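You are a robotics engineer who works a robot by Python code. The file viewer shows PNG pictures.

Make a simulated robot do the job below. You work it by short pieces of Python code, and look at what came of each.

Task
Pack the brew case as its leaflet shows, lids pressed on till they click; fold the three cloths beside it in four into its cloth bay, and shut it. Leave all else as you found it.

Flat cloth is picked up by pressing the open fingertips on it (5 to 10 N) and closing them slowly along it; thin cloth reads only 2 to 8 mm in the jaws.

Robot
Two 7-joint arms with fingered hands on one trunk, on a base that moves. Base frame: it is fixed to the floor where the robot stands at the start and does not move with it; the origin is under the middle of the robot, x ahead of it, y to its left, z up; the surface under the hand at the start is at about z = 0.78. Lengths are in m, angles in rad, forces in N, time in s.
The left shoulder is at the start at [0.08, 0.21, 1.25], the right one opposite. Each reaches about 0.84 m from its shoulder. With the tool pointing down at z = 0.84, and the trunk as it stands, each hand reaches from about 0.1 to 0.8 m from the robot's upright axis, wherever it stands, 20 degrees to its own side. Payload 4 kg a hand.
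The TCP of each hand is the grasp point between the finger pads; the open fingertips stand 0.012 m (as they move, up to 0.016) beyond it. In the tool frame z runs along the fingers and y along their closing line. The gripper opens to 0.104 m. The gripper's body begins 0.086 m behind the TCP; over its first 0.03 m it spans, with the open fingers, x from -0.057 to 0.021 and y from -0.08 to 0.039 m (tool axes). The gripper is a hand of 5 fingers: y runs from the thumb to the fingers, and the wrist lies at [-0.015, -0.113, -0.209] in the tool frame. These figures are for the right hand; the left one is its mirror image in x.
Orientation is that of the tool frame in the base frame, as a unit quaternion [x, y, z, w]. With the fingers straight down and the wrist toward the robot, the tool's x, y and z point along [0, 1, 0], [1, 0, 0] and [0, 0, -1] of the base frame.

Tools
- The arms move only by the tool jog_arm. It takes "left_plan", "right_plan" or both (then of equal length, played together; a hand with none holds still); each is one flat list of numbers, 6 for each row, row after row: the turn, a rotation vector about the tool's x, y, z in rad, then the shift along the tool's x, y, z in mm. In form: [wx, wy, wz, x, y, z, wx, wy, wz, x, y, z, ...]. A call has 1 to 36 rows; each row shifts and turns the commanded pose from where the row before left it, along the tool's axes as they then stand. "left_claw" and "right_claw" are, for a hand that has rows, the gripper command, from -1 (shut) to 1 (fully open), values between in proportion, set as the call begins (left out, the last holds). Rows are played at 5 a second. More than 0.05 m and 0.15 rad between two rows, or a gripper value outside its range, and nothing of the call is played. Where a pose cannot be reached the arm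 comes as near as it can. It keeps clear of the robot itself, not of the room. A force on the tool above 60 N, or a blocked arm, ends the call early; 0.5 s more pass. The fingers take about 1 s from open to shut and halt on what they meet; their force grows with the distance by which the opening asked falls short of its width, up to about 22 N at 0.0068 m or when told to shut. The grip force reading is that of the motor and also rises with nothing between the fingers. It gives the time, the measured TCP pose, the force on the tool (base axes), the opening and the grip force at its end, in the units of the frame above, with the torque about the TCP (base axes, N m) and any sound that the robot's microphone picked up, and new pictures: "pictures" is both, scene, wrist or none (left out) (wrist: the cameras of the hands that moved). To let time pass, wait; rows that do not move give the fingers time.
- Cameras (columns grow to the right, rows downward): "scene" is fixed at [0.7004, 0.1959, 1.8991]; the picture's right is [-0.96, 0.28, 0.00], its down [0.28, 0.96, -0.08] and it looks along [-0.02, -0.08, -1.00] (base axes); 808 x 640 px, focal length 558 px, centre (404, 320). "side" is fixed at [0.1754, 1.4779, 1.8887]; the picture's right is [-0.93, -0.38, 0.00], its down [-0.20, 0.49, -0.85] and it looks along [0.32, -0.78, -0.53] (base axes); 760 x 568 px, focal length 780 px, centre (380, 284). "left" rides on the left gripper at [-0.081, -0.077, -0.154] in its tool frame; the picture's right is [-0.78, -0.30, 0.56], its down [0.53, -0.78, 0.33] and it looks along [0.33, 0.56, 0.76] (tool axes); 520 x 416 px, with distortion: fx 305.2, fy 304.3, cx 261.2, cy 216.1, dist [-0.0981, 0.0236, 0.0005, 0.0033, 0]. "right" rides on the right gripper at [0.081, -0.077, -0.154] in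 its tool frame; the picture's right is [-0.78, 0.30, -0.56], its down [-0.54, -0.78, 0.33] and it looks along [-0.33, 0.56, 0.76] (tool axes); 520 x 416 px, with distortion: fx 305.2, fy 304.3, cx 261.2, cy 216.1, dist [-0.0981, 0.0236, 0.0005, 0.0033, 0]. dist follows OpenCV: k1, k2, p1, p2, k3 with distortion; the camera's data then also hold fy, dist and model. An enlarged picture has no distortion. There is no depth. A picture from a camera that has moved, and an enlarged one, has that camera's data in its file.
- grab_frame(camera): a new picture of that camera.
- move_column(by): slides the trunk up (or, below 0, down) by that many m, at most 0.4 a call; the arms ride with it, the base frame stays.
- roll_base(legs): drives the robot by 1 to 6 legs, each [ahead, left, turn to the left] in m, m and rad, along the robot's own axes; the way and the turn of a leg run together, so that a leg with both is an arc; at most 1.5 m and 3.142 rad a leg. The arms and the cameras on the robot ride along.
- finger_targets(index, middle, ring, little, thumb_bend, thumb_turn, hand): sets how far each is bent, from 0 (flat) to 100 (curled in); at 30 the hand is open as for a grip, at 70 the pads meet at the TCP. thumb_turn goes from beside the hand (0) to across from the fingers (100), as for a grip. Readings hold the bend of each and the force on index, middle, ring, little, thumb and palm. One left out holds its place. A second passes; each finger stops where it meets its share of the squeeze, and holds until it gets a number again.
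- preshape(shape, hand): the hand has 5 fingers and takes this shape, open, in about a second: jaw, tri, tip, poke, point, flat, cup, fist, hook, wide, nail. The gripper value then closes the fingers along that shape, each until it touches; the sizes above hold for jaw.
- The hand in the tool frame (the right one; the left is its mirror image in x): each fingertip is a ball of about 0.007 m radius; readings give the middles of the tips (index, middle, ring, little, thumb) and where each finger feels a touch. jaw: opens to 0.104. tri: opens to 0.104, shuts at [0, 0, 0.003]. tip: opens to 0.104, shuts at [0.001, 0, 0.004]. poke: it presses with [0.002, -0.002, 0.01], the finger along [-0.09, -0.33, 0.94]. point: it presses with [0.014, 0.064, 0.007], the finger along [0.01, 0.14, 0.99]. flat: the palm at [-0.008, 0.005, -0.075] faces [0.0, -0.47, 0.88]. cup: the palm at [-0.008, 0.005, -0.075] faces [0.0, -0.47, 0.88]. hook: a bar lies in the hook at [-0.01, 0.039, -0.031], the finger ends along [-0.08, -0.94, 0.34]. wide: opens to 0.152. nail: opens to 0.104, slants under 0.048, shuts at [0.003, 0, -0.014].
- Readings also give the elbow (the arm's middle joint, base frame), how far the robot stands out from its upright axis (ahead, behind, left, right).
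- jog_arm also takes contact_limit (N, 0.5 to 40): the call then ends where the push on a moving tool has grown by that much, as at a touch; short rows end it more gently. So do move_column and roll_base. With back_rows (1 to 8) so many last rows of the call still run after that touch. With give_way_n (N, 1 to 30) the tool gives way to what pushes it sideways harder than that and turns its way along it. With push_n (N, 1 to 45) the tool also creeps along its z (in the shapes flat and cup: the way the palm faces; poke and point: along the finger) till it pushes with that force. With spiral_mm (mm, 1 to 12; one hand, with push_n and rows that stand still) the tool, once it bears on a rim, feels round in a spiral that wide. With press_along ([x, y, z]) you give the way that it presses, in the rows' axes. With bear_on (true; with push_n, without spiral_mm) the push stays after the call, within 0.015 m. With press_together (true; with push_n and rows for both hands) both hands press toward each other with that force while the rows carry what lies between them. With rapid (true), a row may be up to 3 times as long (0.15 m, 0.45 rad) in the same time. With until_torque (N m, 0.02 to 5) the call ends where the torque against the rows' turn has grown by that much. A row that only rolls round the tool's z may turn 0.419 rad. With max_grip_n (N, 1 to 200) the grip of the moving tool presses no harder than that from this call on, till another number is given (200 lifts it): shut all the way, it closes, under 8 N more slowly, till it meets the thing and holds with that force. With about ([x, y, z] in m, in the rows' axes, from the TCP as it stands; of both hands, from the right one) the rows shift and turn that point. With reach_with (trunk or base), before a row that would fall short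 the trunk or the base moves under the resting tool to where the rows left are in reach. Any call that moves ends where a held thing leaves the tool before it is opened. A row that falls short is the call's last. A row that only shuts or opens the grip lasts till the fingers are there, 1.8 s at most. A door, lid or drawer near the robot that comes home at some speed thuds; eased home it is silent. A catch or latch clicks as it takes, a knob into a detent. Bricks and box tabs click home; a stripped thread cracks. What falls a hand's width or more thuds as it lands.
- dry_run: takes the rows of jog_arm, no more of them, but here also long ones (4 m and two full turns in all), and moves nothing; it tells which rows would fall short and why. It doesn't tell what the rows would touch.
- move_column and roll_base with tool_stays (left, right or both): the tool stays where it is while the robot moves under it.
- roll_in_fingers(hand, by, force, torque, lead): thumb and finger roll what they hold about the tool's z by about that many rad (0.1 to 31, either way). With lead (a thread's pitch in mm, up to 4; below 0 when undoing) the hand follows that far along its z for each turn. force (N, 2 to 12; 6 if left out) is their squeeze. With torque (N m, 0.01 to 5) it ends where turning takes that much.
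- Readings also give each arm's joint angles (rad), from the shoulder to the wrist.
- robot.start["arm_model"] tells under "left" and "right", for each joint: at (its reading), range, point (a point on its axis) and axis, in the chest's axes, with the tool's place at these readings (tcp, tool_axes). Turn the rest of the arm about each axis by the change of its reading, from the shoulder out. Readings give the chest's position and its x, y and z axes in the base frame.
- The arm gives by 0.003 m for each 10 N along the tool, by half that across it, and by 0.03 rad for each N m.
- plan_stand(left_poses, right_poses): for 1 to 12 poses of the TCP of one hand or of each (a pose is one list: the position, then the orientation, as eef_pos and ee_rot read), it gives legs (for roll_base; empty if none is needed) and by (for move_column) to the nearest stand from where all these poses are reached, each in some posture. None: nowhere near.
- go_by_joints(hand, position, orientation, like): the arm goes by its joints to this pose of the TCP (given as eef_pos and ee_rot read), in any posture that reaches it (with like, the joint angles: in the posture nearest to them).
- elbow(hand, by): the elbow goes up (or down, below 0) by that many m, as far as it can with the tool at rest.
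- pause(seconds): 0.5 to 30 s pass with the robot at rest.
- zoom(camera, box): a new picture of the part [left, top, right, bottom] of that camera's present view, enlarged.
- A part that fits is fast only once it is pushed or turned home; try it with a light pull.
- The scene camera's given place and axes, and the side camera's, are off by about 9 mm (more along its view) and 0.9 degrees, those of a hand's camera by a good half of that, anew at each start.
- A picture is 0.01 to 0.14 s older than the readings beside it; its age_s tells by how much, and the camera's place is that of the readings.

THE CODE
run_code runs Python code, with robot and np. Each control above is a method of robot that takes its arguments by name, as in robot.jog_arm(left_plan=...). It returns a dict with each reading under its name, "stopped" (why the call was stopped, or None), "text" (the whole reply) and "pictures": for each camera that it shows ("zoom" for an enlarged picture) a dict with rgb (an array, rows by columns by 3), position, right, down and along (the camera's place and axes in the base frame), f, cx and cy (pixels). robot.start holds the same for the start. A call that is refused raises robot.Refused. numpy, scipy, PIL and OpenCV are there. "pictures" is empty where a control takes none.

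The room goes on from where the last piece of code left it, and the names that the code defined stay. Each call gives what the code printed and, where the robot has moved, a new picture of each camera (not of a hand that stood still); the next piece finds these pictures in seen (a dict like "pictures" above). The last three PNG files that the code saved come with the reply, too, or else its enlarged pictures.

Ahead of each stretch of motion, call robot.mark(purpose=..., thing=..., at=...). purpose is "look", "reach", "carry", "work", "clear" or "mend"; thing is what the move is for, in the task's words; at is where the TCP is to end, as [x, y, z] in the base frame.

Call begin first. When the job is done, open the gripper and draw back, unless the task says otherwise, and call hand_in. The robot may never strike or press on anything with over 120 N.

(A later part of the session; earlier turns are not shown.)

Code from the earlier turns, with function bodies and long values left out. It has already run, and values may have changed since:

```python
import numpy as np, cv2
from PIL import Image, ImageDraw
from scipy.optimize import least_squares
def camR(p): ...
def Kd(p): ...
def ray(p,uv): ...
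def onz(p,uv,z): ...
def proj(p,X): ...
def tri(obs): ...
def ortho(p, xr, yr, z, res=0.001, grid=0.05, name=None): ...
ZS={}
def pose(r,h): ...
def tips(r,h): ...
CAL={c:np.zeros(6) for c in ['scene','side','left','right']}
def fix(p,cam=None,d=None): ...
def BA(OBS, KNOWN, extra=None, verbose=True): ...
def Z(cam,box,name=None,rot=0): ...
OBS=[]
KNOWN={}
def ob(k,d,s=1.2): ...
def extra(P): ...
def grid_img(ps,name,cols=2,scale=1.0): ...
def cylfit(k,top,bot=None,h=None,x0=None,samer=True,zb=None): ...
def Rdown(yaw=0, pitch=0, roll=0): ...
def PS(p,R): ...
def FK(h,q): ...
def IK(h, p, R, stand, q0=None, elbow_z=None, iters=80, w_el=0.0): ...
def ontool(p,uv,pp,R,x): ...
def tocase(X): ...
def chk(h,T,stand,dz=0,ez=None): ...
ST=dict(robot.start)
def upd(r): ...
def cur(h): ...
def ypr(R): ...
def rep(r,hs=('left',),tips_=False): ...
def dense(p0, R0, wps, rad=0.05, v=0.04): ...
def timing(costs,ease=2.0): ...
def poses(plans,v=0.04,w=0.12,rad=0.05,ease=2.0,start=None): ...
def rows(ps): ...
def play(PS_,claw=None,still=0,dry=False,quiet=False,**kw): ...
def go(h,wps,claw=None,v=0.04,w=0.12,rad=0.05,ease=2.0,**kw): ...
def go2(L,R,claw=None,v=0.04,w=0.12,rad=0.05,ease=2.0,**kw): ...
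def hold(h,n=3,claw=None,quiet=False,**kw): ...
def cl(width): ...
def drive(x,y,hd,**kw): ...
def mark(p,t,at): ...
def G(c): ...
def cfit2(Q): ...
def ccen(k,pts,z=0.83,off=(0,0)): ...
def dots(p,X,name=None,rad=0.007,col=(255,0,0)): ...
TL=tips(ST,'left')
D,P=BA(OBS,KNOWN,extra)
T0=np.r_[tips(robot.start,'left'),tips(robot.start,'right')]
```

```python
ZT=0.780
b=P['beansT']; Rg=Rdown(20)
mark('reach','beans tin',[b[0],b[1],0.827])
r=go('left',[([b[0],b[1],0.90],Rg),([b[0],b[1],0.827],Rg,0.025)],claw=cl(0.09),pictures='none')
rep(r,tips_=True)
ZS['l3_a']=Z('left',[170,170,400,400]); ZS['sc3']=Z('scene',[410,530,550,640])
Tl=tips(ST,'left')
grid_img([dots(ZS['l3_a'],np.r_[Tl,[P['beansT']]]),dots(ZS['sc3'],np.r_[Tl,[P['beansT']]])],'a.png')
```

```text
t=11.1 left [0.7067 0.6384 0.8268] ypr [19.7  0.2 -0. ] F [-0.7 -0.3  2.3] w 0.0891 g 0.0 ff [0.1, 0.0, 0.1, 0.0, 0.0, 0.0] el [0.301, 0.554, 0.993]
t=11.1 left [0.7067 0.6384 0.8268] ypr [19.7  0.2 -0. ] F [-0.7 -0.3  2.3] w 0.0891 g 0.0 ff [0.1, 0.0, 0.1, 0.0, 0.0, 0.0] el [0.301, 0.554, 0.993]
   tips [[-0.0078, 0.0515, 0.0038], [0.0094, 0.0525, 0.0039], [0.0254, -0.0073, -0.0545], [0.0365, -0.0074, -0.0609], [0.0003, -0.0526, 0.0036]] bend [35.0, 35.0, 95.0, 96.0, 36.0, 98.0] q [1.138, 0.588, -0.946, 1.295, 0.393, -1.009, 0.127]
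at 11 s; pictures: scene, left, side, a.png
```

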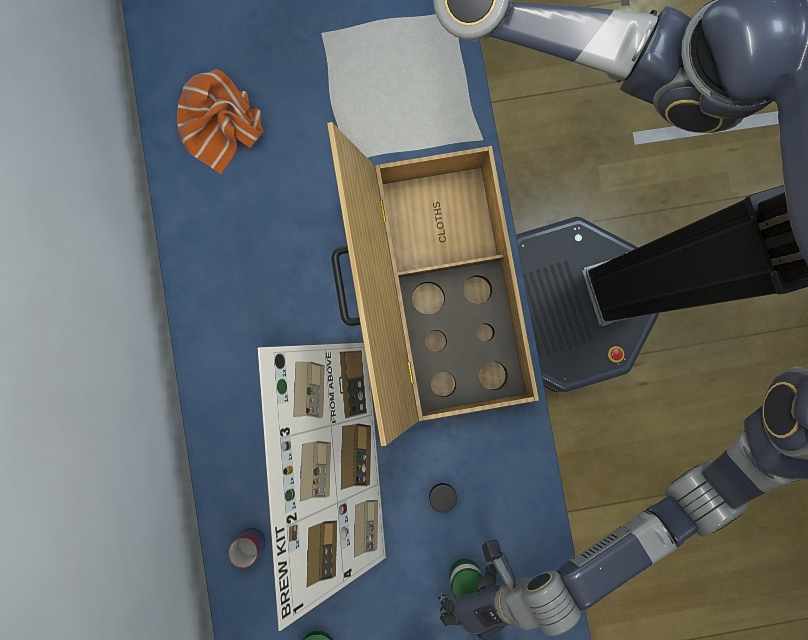

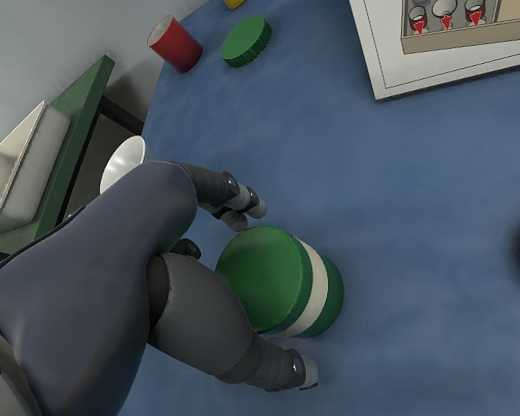

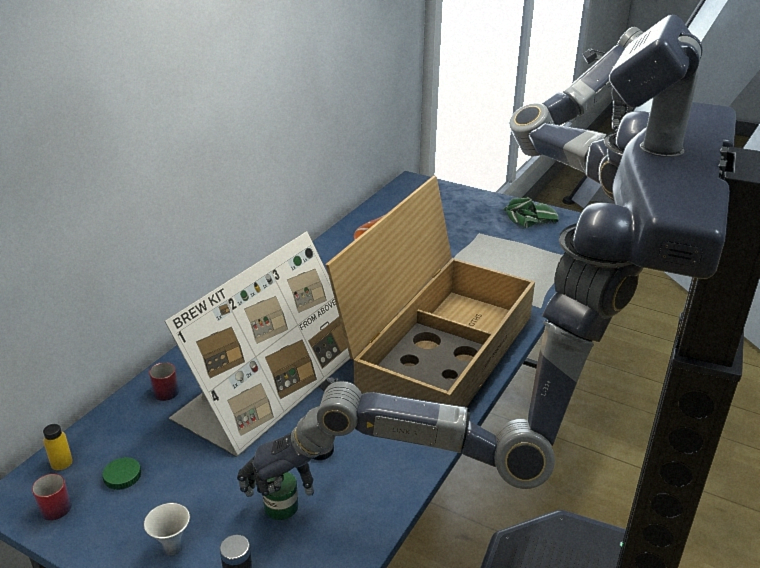

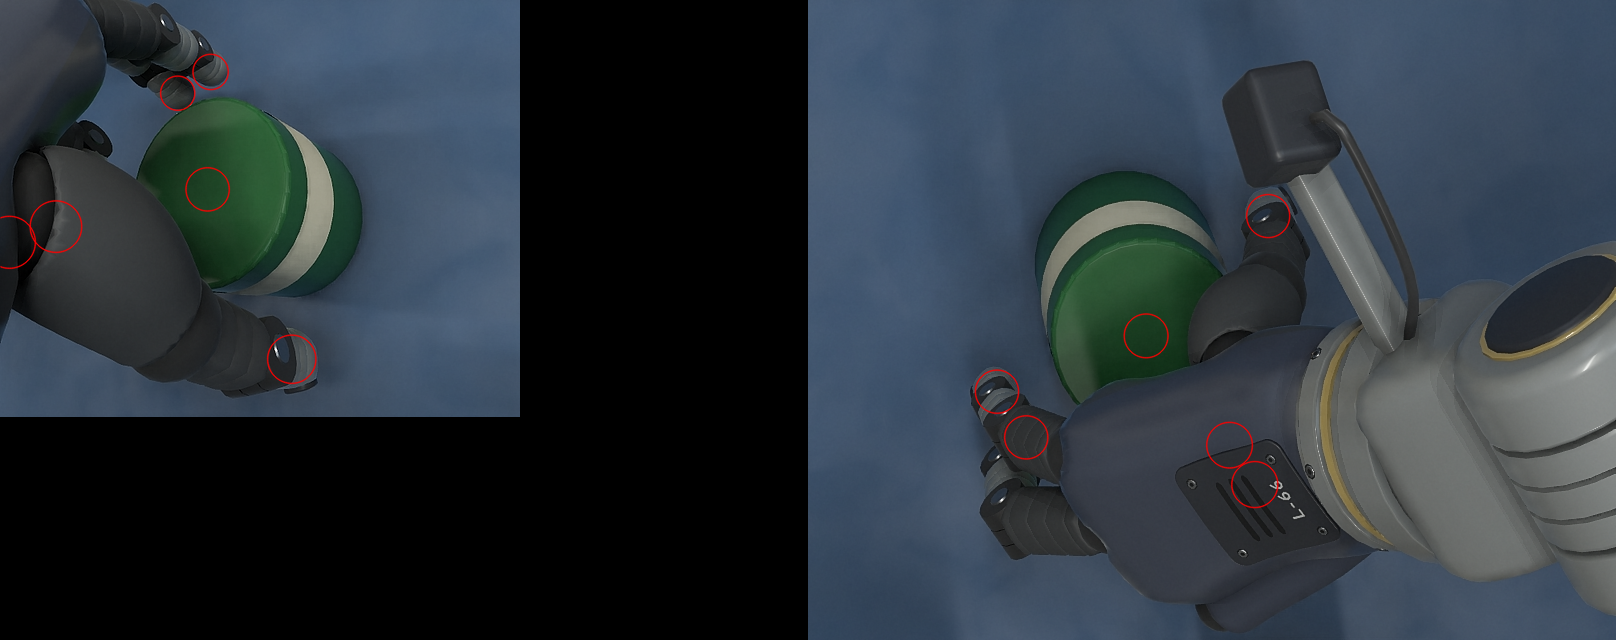

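```python
lib5=r'''
from scipy.ndimage import map_coordinates, gaussian_filter
def circ3(c,r,a,Rm=None):
    d=np.c_[np.cos(a),np.sin(a),0*a]
    if Rm is not None: d=d@Rm.T
    return np.array(c)+np.atleast_1d(r)[:,None]*d
def edgepts(p,c,r,arc=(0,360),search=0.003,n=90,Rm=None,minresp=3):
    q=fix(p); a=np.radians(np.linspace(arc[0],arc[1],n,endpoint=False)); rr=r+np.linspace(-search,search,61)
    im=gaussian_filter(p['rgb'].astype(float),(1,1,0)); out=[]
    for x in a:
        uv=proj(q,circ3(c,rr,np.full(61,x),Rm))
        if uv.min()<1 or uv[:,0].max()>im.shape[1]-2 or uv[:,1].max()>im.shape[0]-2: continue
        s=np.array([map_coordinates(im[...,k],[uv[:,1]-.5,uv[:,0]-.5],order=1) for k in range(3)]).T
        g=np.linalg.norm(np.gradient(s,axis=0),axis=1)/np.linalg.norm(uv[1]-uv[0]); g=gaussian_filter(g,1.0)
        i=int(np.argmax(g))
        if 0<i<60 and g[i]>minresp: out.append(uv[i])
    return np.array(out)
def fitcirc(p,c,r,arcs=((0,360),),search=0.003,fixr=False,its=2,minresp=3):
    q=fix(p); c=np.array(c,float)
    for it in range(its):
        U=np.concatenate([e for e in [edgepts(p,c,r,a,search if it==0 else min(search,0.0012),max(10,int((a[1]-a[0])/4)),minresp=minresp) for a in arcs] if len(e)])
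        Q=onz(q,U,c[2])[:,:2]
        s=least_squares(lambda x:np.r_[np.linalg.norm(Q-x[:2],axis=1)-x[2],(x[2]-r)*(30 if fixr else 0.01)],[c[0],c[1],r],loss='cauchy',f_scale=0.0003,x_scale=0.001)
        c[:2]=s.x[:2]; r=s.x[2]
    return c,r,float(np.mean(np.abs(s.fun[:-1])<0.0005)),U
def drawc(p,cs,name=None,pts=None):
    q=fix(p); im=p['rgb'].copy(); cols=[(255,0,0),(255,255,0),(0,255,255),(255,0,255),(0,255,0),(255,128,0)]
    for i,cr in enumerate(cs):
        uv=proj(q,circ3(cr[0],cr[1],np.linspace(0,2*np.pi,73),cr[2] if len(cr)>2 else None))-.5
        if np.abs(uv).max()>9000: continue
        for k in range(0,72,2): cv2.line(im,tuple((uv[k]*16).astype(int).tolist()),tuple((uv[k+1]*16).astype(int).tolist()),cols[i%6],1,cv2.LINE_AA,4)
    if pts is not None:
        for u in pts: cv2.circle(im,(int(u[0]),int(u[1])),1,(255,255,255),-1)
    if name: Image.fromarray(im).save(name)
    return im
def Zat(cam,X,half,name=None):
    p=G(cam); q=fix(p); X=np.array(X,float); u=proj(q,X); s=q['f']*half/((X-q['position'])@q['along'])
    H,W=p['rgb'].shape[:2]; s=max(s,H/13)
    b=[max(0,u[0]-s),max(0,u[1]-s),min(W,u[0]+s),min(H,u[1]+s)]
    return Z(cam,b,name)
'''
open('lib5.py','w').write(lib5); exec(lib5)
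c,rr,qq,U=fitcirc(ZS['l3_a'],P['beansT']-[0,0,.001],0.031,arcs=((-20,150),),fixr=True); print('top',c,rr,qq)
c2,rr2,qq2,U2=fitcirc(ZS['l3_a'],[*P['beansT'][:2],ZT+.001],0.031,arcs=((190,330),),fixr=True); print('bot',c2,rr2,qq2)
a=drawc(ZS['l3_a'],[(c,rr),(c2,rr2)],pts=np.r_[U,U2])
r=hold('left',1,claw=-1); rep(r,tips_=True)
ZS['l3_b']=Z('left',[170,170,400,400])
c,rr,qq,U=fitcirc(ZS['l3_b'],c,0.031,arcs=((-20,150),),fixr=True); print('top',c,rr,qq)
c2,rr2,qq2,U2=fitcirc(ZS['l3_b'],c2,0.031,arcs=((190,330),),fixr=True); print('bot',c2,rr2,qq2)
grid_img([a,drawc(ZS['l3_b'],[(c,rr),(c2,rr2)],pts=np.r_[U,U2])],'a.png',scale=1.5)
```

```text
top [0.7073 0.6408 0.8385] 0.031000245704829444 0.9583333333333334
bot [0.7068 0.6395 0.781 ] 0.031000136759191364 1.0
  * left_mean force [-1.43, -0.84, 2.5]
  * right_mean force [0.35, 0.89, -2.1]
t=12.8 left [0.7066 0.6386 0.8273] ypr [19.7  0.2 -0. ] F [-1.6 -1.3  2.1] w 0.055 g 22.1 ff [6.1, 6.9, 0.1, 0.1, 13.3, 0.0] el [0.301, 0.554, 0.993]
  * left_mean force [-1.43, -0.84, 2.5]
  * right_mean force [0.35, 0.89, -2.1]
t=12.8 left [0.7066 0.6386 0.8273] ypr [19.7  0.2 -0. ] F [-1.6 -1.3  2.1] w 0.055 g 22.1 ff [6.1, 6.9, 0.1, 0.1, 13.3, 0.0] el [0.301, 0.554, 0.993]
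   tips [[-0.0087, 0.0351, 0.0033], [0.0091, 0.0356, 0.0042], [0.0254, -0.007, -0.0572], [0.0367, -0.0081, -0.0634], [-0.0007, -0.0337, 0.003]] bend [48.0, 48.0, 96.0, 97.0, 50.0, 100.0] q [1.138, 0.588, -0.946, 1.295, 0.393, -1.011, 0.127]
top [0.7087 0.6411 0.8385] 0.031000239836271523 0.9090909090909091
bot [0.7078 0.6398 0.781 ] 0.03100004553442564 0.9714285714285714
at 13 s; pictures: scene, left, side, a.png
```

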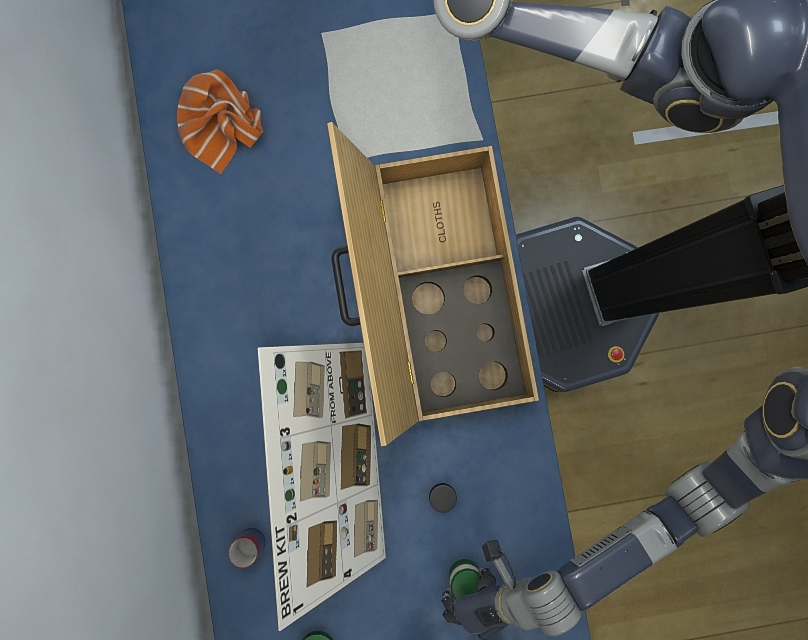

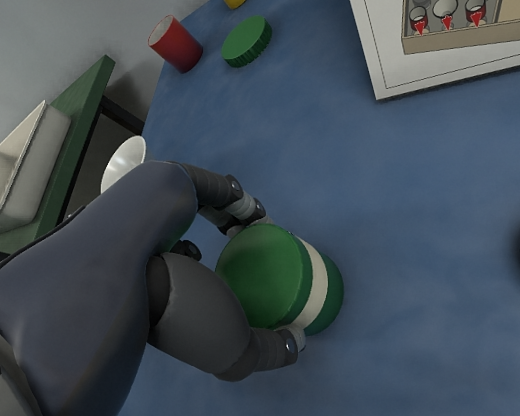

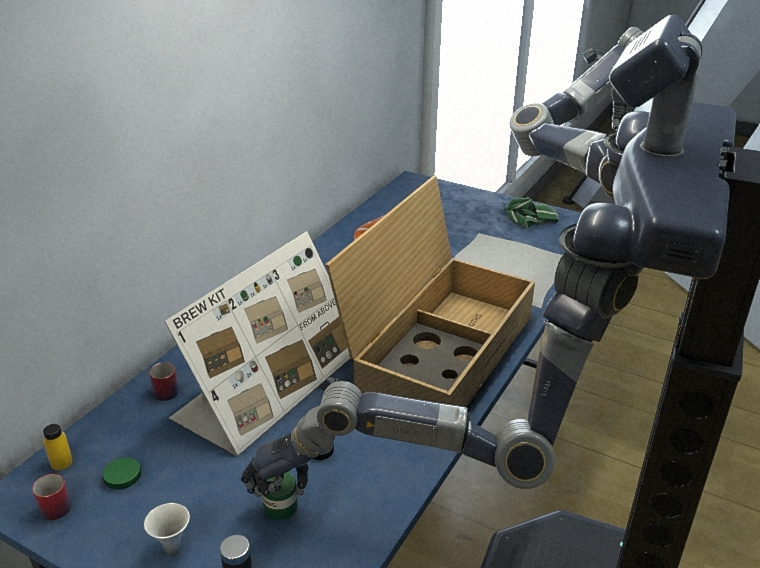

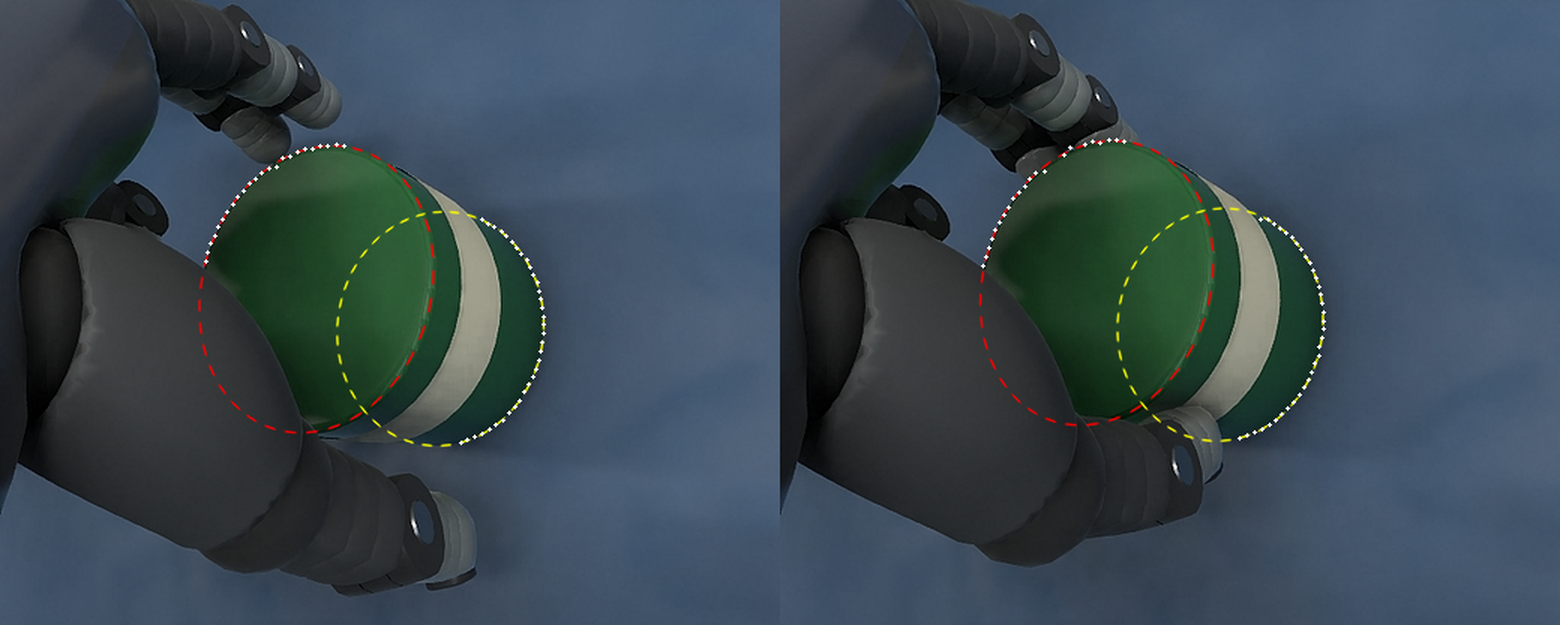

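```python
def inhand(h,X): p,R=cur(h); return R.inv().apply(np.array(X)-p)
off=inhand('left',[c2[0],c2[1],ZT]); print(off)
H=P['H3']; Rp=Rdown(33)
t=np.array([H[0],H[1],H[2]+0.035])-Rp.apply(off)
wp=[([0.70,0.63,0.96],None),([0.605,0.30,0.975],Rdown(27)),([t[0],t[1],0.965],Rp),(t,Rp,0.025)]
go('left',wp,dry=True)
mark('carry','beans tin',[t[0],t[1],0.838])
r=go('left',wp,rad=0.07); rep(r,tips_=True)
ZS['l4']=Z('left',[190,190,430,400])
p,R=cur('left'); cb=p+R.apply(off)
ct,rt,qt,Ut=fitcirc(ZS['l4'],cb+[0,0,0.0575],0.031,arcs=((-5,160),),fixr=True)
cb2,rb,qb,Ub=fitcirc(ZS['l4'],cb+[0,0,0.001],0.031,arcs=((200,340),),fixr=True)
ch,rh,qh,Uh=fitcirc(ZS['l4'],H,0.0325,arcs=((170,370),))
print(cb,'top',ct,qt,'bot',cb2,qb,'hole',ch,rh,qh)
Image.fromarray(drawc(ZS['l4'],[(ct,rt),(cb2,rb),(ch,rh)],pts=np.r_[Ut,Ub,Uh])).resize((1040,832),Image.LANCZOS).save('a.png')
```

```text
[0.0008 0.0015 0.0473]
dry 21 rows: every row is in reach
t=18.3 left [0.6205 0.1014 0.8959] ypr [33.1  0.1  0.1] F [-1.3 -2.2  0.2] w 0.0504 g 21.5 ff [11.5, 11.5, 0.1, 0.1, 21.8, 0.0] el [0.373, 0.296, 0.998]
   off target left [3.1 0.3 0.2]
t=18.3 left [0.6205 0.1014 0.8959] ypr [33.1  0.1  0.1] F [-1.3 -2.2  0.2] w 0.0504 g 21.5 ff [11.5, 11.5, 0.1, 0.1, 21.8, 0.0] el [0.373, 0.296, 0.998]
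   tips [[-0.0087, 0.0351, 0.0033], [0.0087, 0.0349, 0.0035], [0.0253, -0.0046, -0.0653], [0.0376, -0.0061, -0.0708], [-0.0007, -0.0337, 0.003]] bend [49.0, 49.0, 100.0, 100.0, 54.0, 100.0] q [-0.75, 0.642, -0.281, 1.251, -0.499, -1.831, 1.417]
[0.6213 0.1029 0.8486] top [0.6222 0.1046 0.9061] 0.75 bot [0.6219 0.1022 0.8496] 0.9714285714285714 hole [0.619  0.104  0.8134] 0.032197824052233814 1.0
at 18 s; pictures: scene, left, side, a.png
```

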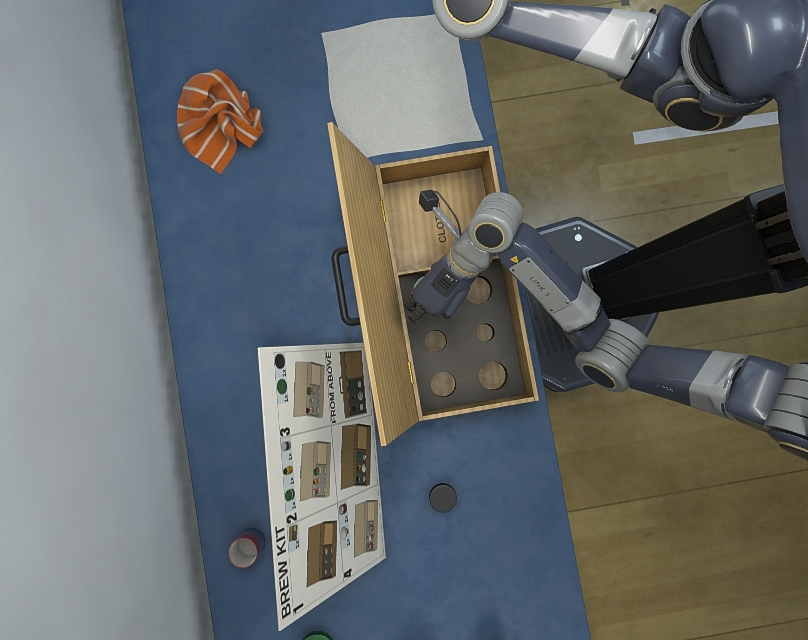

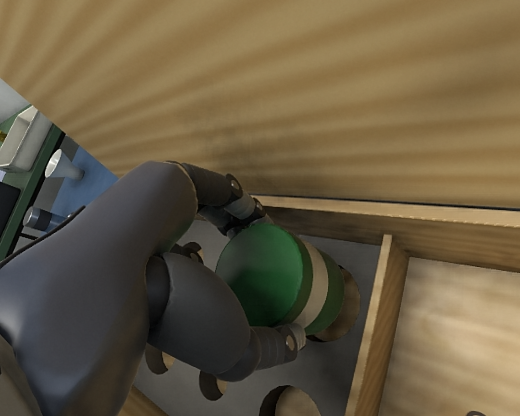

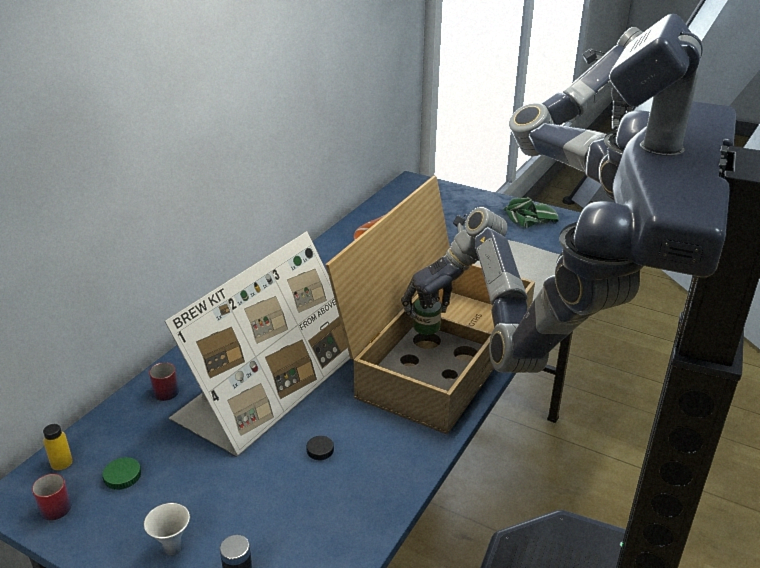

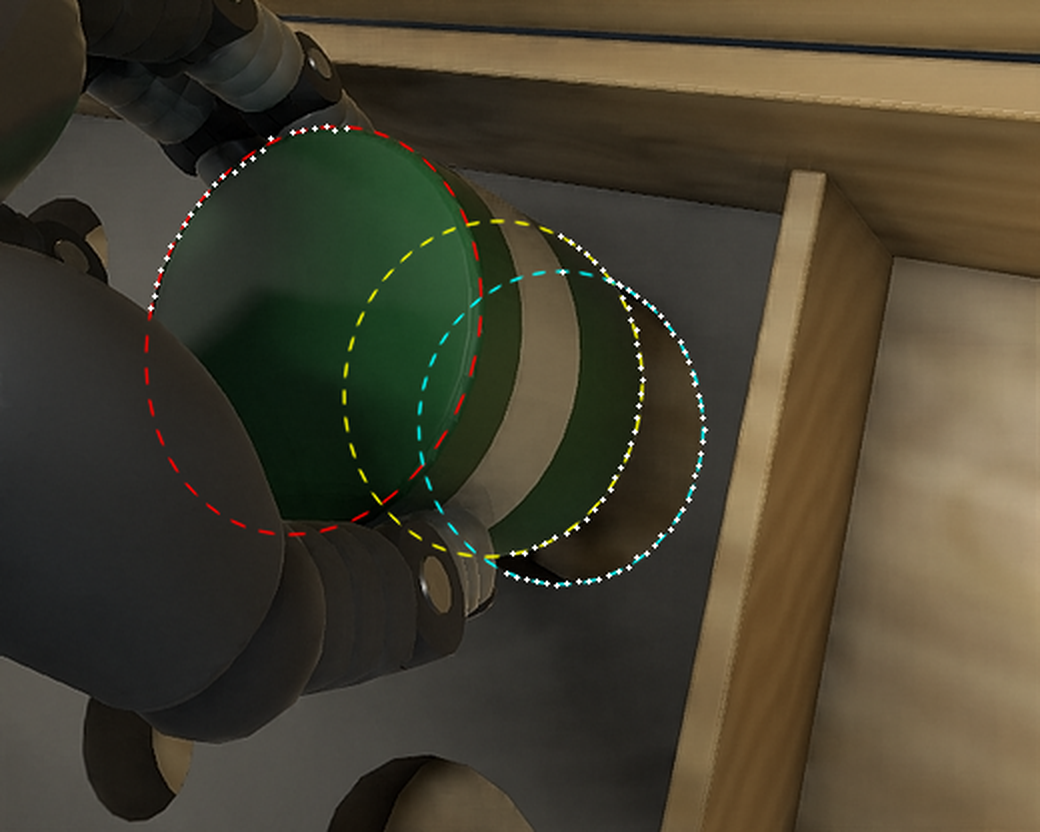

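```python
p,R=cur('left'); t=p+[-0.0031,0.0013,0]
r=go('left',[([t[0],t[1],0.872],None,0.01,0.003),([t[0],t[1],0.8355],None,0.006)],ease=1,contact_limit=7); rep(r,tips_=True)
ZS['l5']=Z('left',[190,190,430,400],'a.png')
```

```text
t=21.2 left [0.6174 0.1029 0.8358] ypr [33.1  0.1  0.1] F [ 0.4 -0.1  0.4] w 0.0504 g 21.8 ff [11.4, 11.4, 0.0, 0.0, 21.7, 0.0] el [0.359, 0.308, 0.987]
t=21.2 left [0.6174 0.1029 0.8358] ypr [33.1  0.1  0.1] F [ 0.4 -0.1  0.4] w 0.0504 g 21.8 ff [11.4, 11.4, 0.0, 0.0, 21.7, 0.0] el [0.359, 0.308, 0.987]
   tips [[-0.0087, 0.0351, 0.0033], [0.0087, 0.0349, 0.0035], [0.0253, -0.0046, -0.0653], [0.0376, -0.0061, -0.0708], [-0.0007, -0.0337, 0.003]] bend [49.0, 49.0, 100.0, 100.0, 54.0, 100.0] q [-0.759, 0.572, -0.281, 1.148, -0.501, -1.688, 1.515]
at 21 s; pictures: scene, left, side, a.png
```

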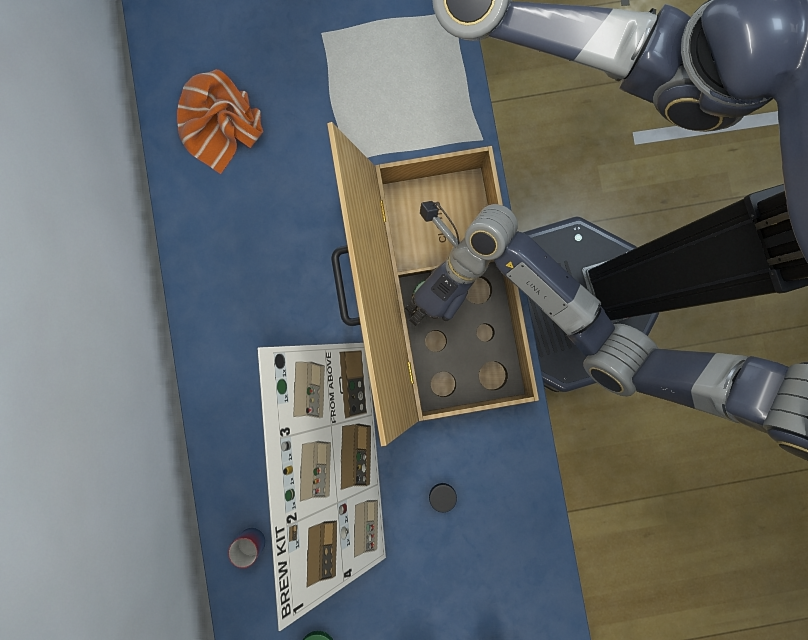

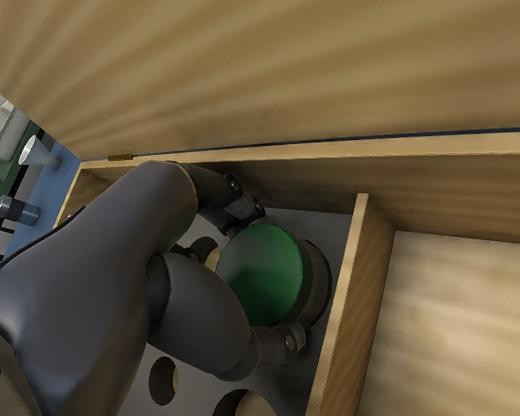

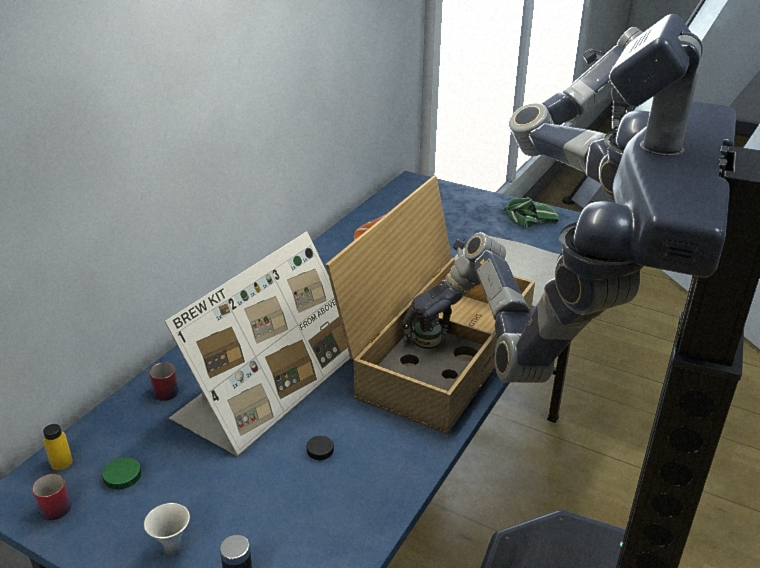

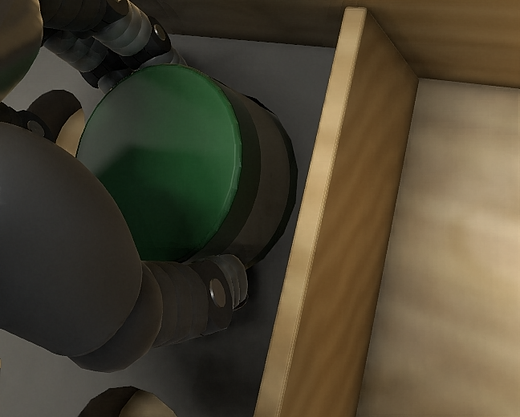

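```python
mark('clear','beans tin',[0.61,0.11,0.95])
r=hold('left',1,claw=cl(0.068),quiet=True); rep(r,tips_=True)
p,R=cur('left')
mark('reach','yellow bottle',[0.87,0.745,0.98])
r=go('left',[([p[0],p[1],0.955],None,0.03),([0.62,0.45,0.98],Rdown(8))],rad=0.06)
ZS['sc_t']=Z('scene',[390,260,470,335],'a.png')
print(fitcirc(ZS['sc_t'],[0.6182,0.1026,0.849],0.031)[:3])
r=drive(0.42,0.49,0.0); rep(r,('left','right'))
```

```text
* left_mean force [-0.7, -0.38, 0.6]
  * right_mean force [-0.86, 1.81, -1.97]
t=22.5 left [0.6173 0.1025 0.8351] ypr [33.1  0.1  0.1] F [-1.4 -1.   0.5] w 0.0702 g 0.1 ff [0.0, 0.0, 0.0, 0.1, 0.1, 0.0] el [0.359, 0.308, 0.988]
   tips [[-0.0083, 0.0408, 0.0042], [0.0098, 0.042, 0.0038], [0.0249, -0.0064, -0.0594], [0.0361, -0.0085, -0.0637], [-0.0001, -0.0434, 0.0031]] bend [43.0, 43.0, 97.0, 97.0, 43.0, 99.0] q [-0.759, 0.574, -0.281, 1.143, -0.501, -1.686, 1.517]
t=26.0 left [0.62   0.4508 0.9801] ypr [ 8.1 -0.3 -0.2] F [ 0.1 -0.1  0.7] w 0.0697 g 0.0 ff [0.0, 0.0, 0.1, 0.0, 0.0, 0.0] el [0.319, 0.411, 0.958]
(array([0.6179, 0.1017, 0.849 ]), np.float64(0.029380929515431947), 1.0)
base [0.4199, 0.488, -0.005] None
t=29.1 left [0.8717 0.744  0.9798] ypr [ 7.9 -0.3 -0.2] F [ 0.   0.7 -1.7] w 0.0697 g 0.1 ff [0.0, 0.0, 0.1, 0.0, 0.0, 0.1] el [0.57, 0.705, 0.957]
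t=29.1 right [ 0.5883 -0.2064  1.1798] ypr [-85.3  -0.2   0.1] F [-0.9  0.9 -2.6] w 0.1036 g 0.1 ff [0.0, 0.0, 0.0, 0.1, 0.0, 0.0] el [0.735, 0.094, 1.234]
at 29 s; pictures: scene, right, left, side, a.png
```

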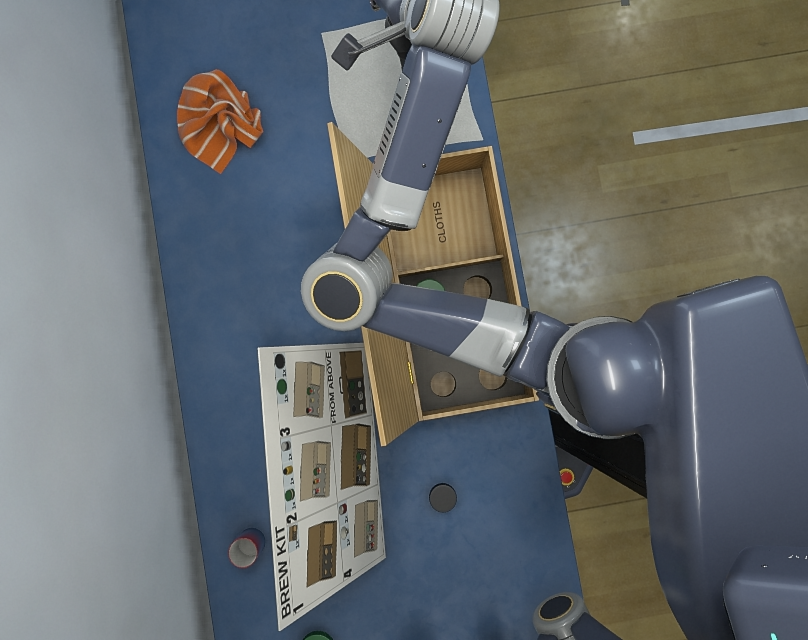

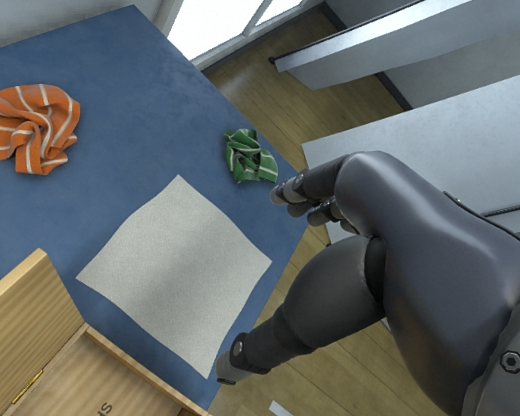

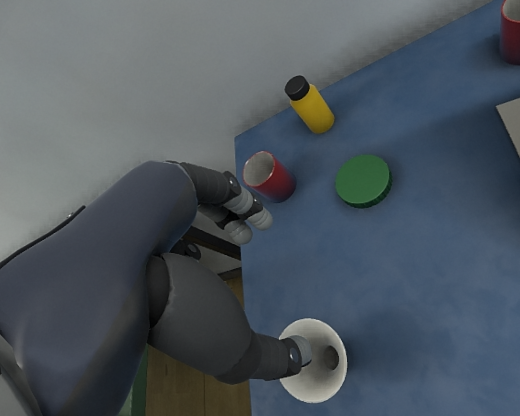

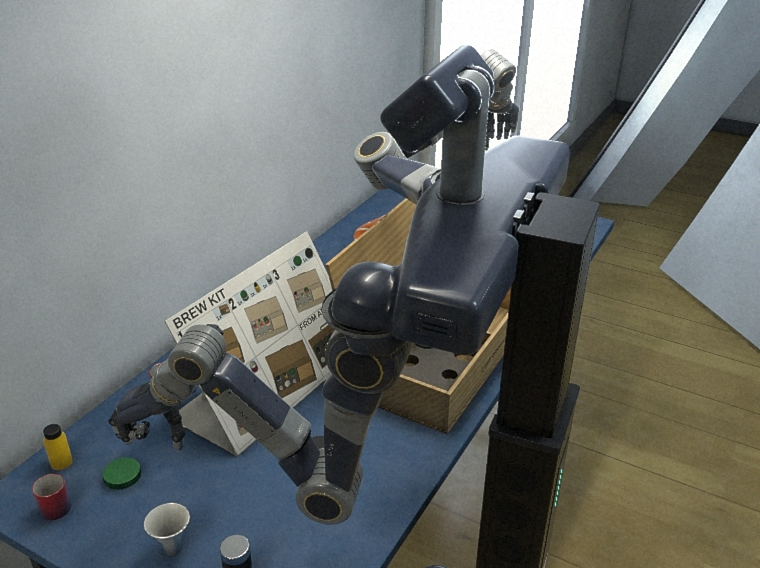

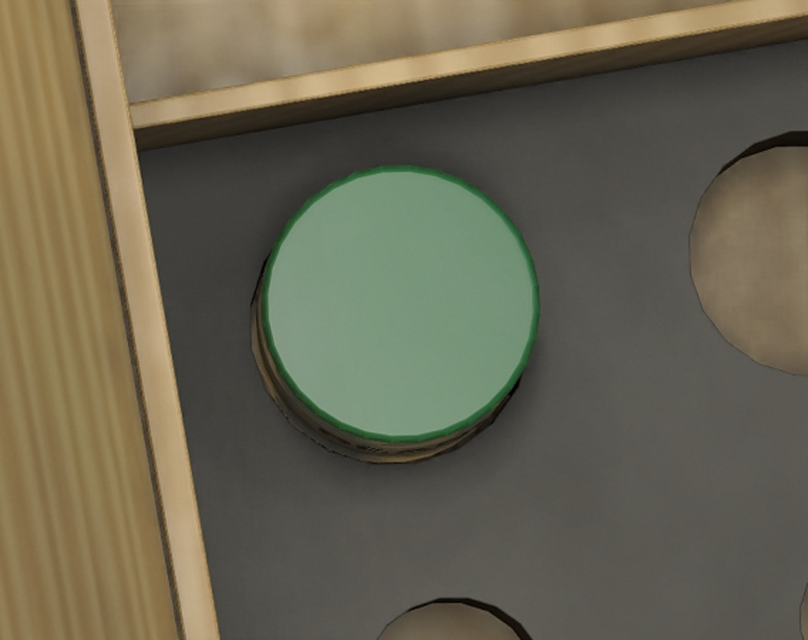

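```python
ZS['l6_a']=Z('left',[235,65,400,215]); ZS['l6_b']=Z('left',[260,305,370,410])
ZS['r6_a']=Z('right',[0,160,290,416]); ZS['r6_b']=Z('right',[0,0,290,220]);
ZS['r6_o']=Z('right',[0,75,110,185]); ZS['r6_g']=Z('right',[205,115,295,195])
cs=[]
for n,rr in [('botT',0.0148),('cup1T',0.0265),('glidT',0.0335)]:
    c,r_,q,U=fitcirc(ZS['l6_a'],P[n],rr); print(n,P[n],c,r_,q); cs.append((c,r_))
c,r_,q,U=fitcirc(ZS['l6_a'],[*P['botT'][:2],ZT+0.001],0.0197,arcs=((110,260),)); print('botB',c,r_,q); cs.append((c,r_))
c,r_,q,U=fitcirc(ZS['l6_b'],P['dripT'],0.037); print('drip',P['dripT'],c,r_,q)
grid_img([drawc(ZS['l6_a'],cs),drawc(ZS['l6_b'],[(c,r_)])],'a.png',scale=1.5)
grid_img([ZS['r6_a'],ZS['r6_b'],ZS['r6_o'],ZS['r6_g']],'b.png',scale=1.5)
```

```text
botT [1.1512 0.7059 0.8662] [1.1524 0.7075 0.8662] 0.01517812373826286 0.8941176470588236
cup1T [1.0803 0.8007 0.8404] [1.081  0.801  0.8404] 0.02688032925422094 0.7555555555555555
glidT [1.0203 0.6885 0.794 ] [1.0209 0.6889 0.794 ] 0.03386092073866773 0.9888888888888889
botB [1.1498 0.7069 0.781 ] 0.019818617729416718 1.0
drip [0.8345 0.7913 0.8504] [0.8348 0.7921 0.8504] 0.037037544511114934 1.0
at 29 s; pictures: a.png, b.png
```

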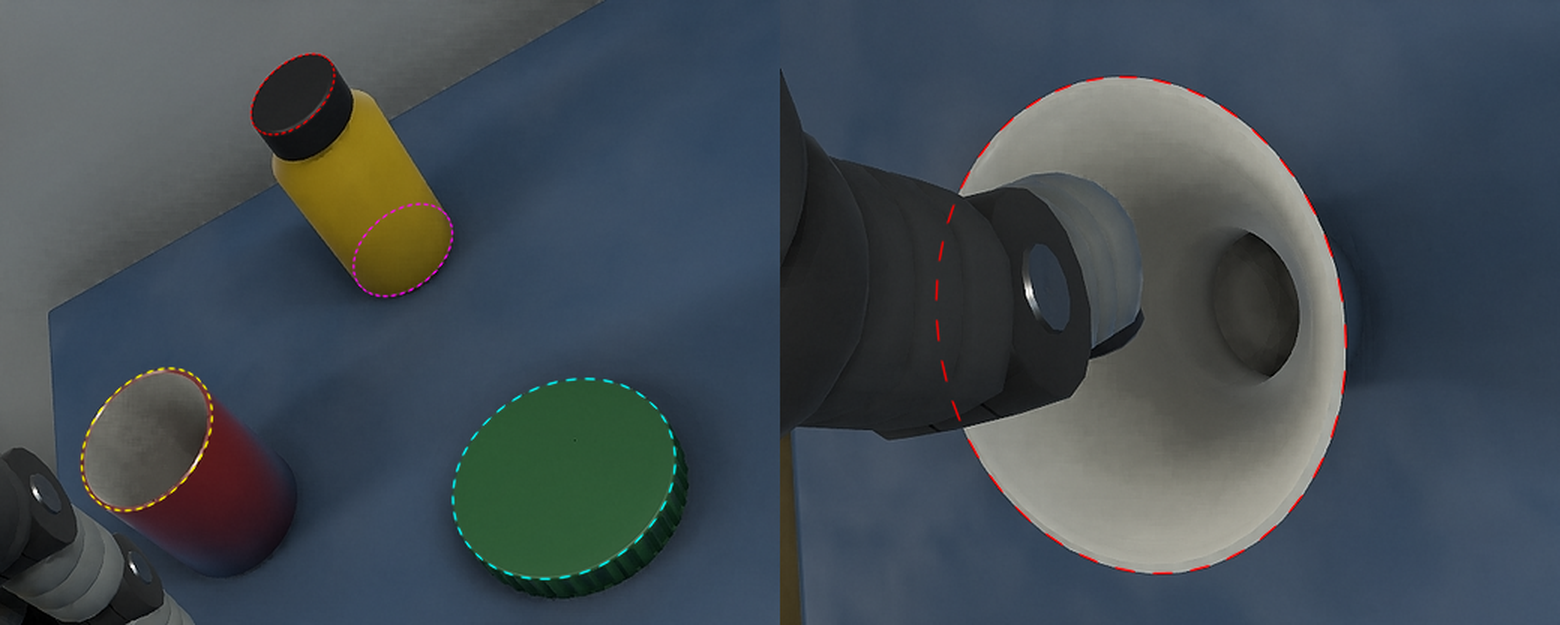

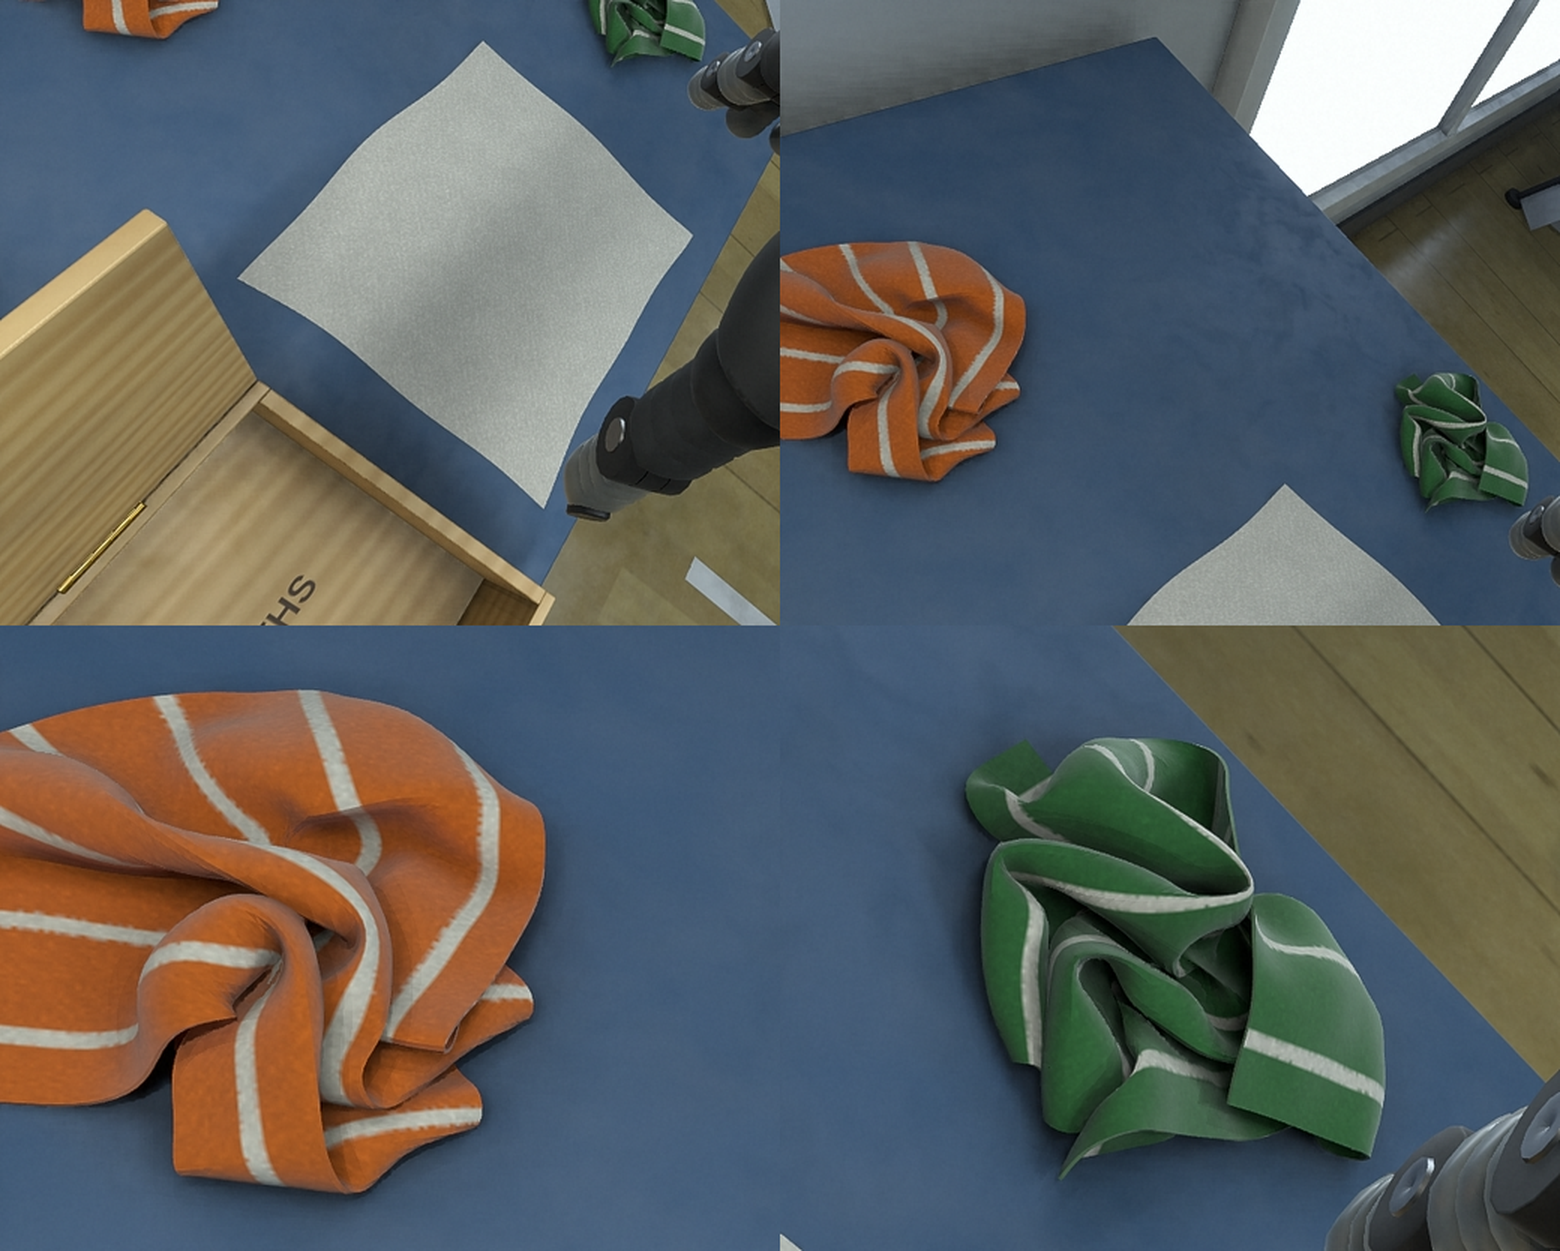

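```python
b=np.array([1.1505,0.707]); Rg=Rdown(22)
t=np.r_[b,0.845]-Rg.apply([0.0005,0.001,0])
wp=[([t[0],t[1],0.925],Rg),([t[0],t[1],0.89],Rg,0.025)]
go('left',wp+[(t,Rg)],dry=True)
mark('reach','yellow bottle',t)
r=go('left',wp,claw=cl(0.064))
r=go('left',[(t,Rg,0.02)],ease=1)
ZS['l7']=Z('left',[200,190,420,400])
c2,r2,q2,U2=fitcirc(ZS['l7'],[*b,ZT+0.001],0.0198,arcs=((190,340),),fixr=True); print(c2,q2)
c,r1,q1,U=fitcirc(ZS['l7'],[*b,0.867],0.015,arcs=((-20,150),),fixr=True); print(c,q1)
drawc(ZS['l7'],[(c2,r2),(c,r1)],'a.png',np.r_[U,U2])
```

```text
dry 12 rows: every row is in reach
t=31.6 left [1.1504 0.7058 0.8897] ypr [22.2 -0.1  0.1] F [-0.6  0.6  3.5] w 0.0651 g 0.1 ff [0.0, 0.1, 0.0, 0.0, 0.1, 0.1] el [0.739, 0.69, 1.066]
t=32.9 left [1.1499 0.707  0.8453] ypr [22.2 -0.1  0.1] F [-0.4  1.5  1.4] w 0.0651 g 0.1 ff [0.0, 0.0, 0.1, 0.0, 0.1, 0.0] el [0.736, 0.691, 1.062]
[1.1495 0.7084 0.781 ] 1.0
[1.1499 0.7094 0.867 ] 0.9666666666666667
at 33 s; pictures: scene, left, side, a.png
```

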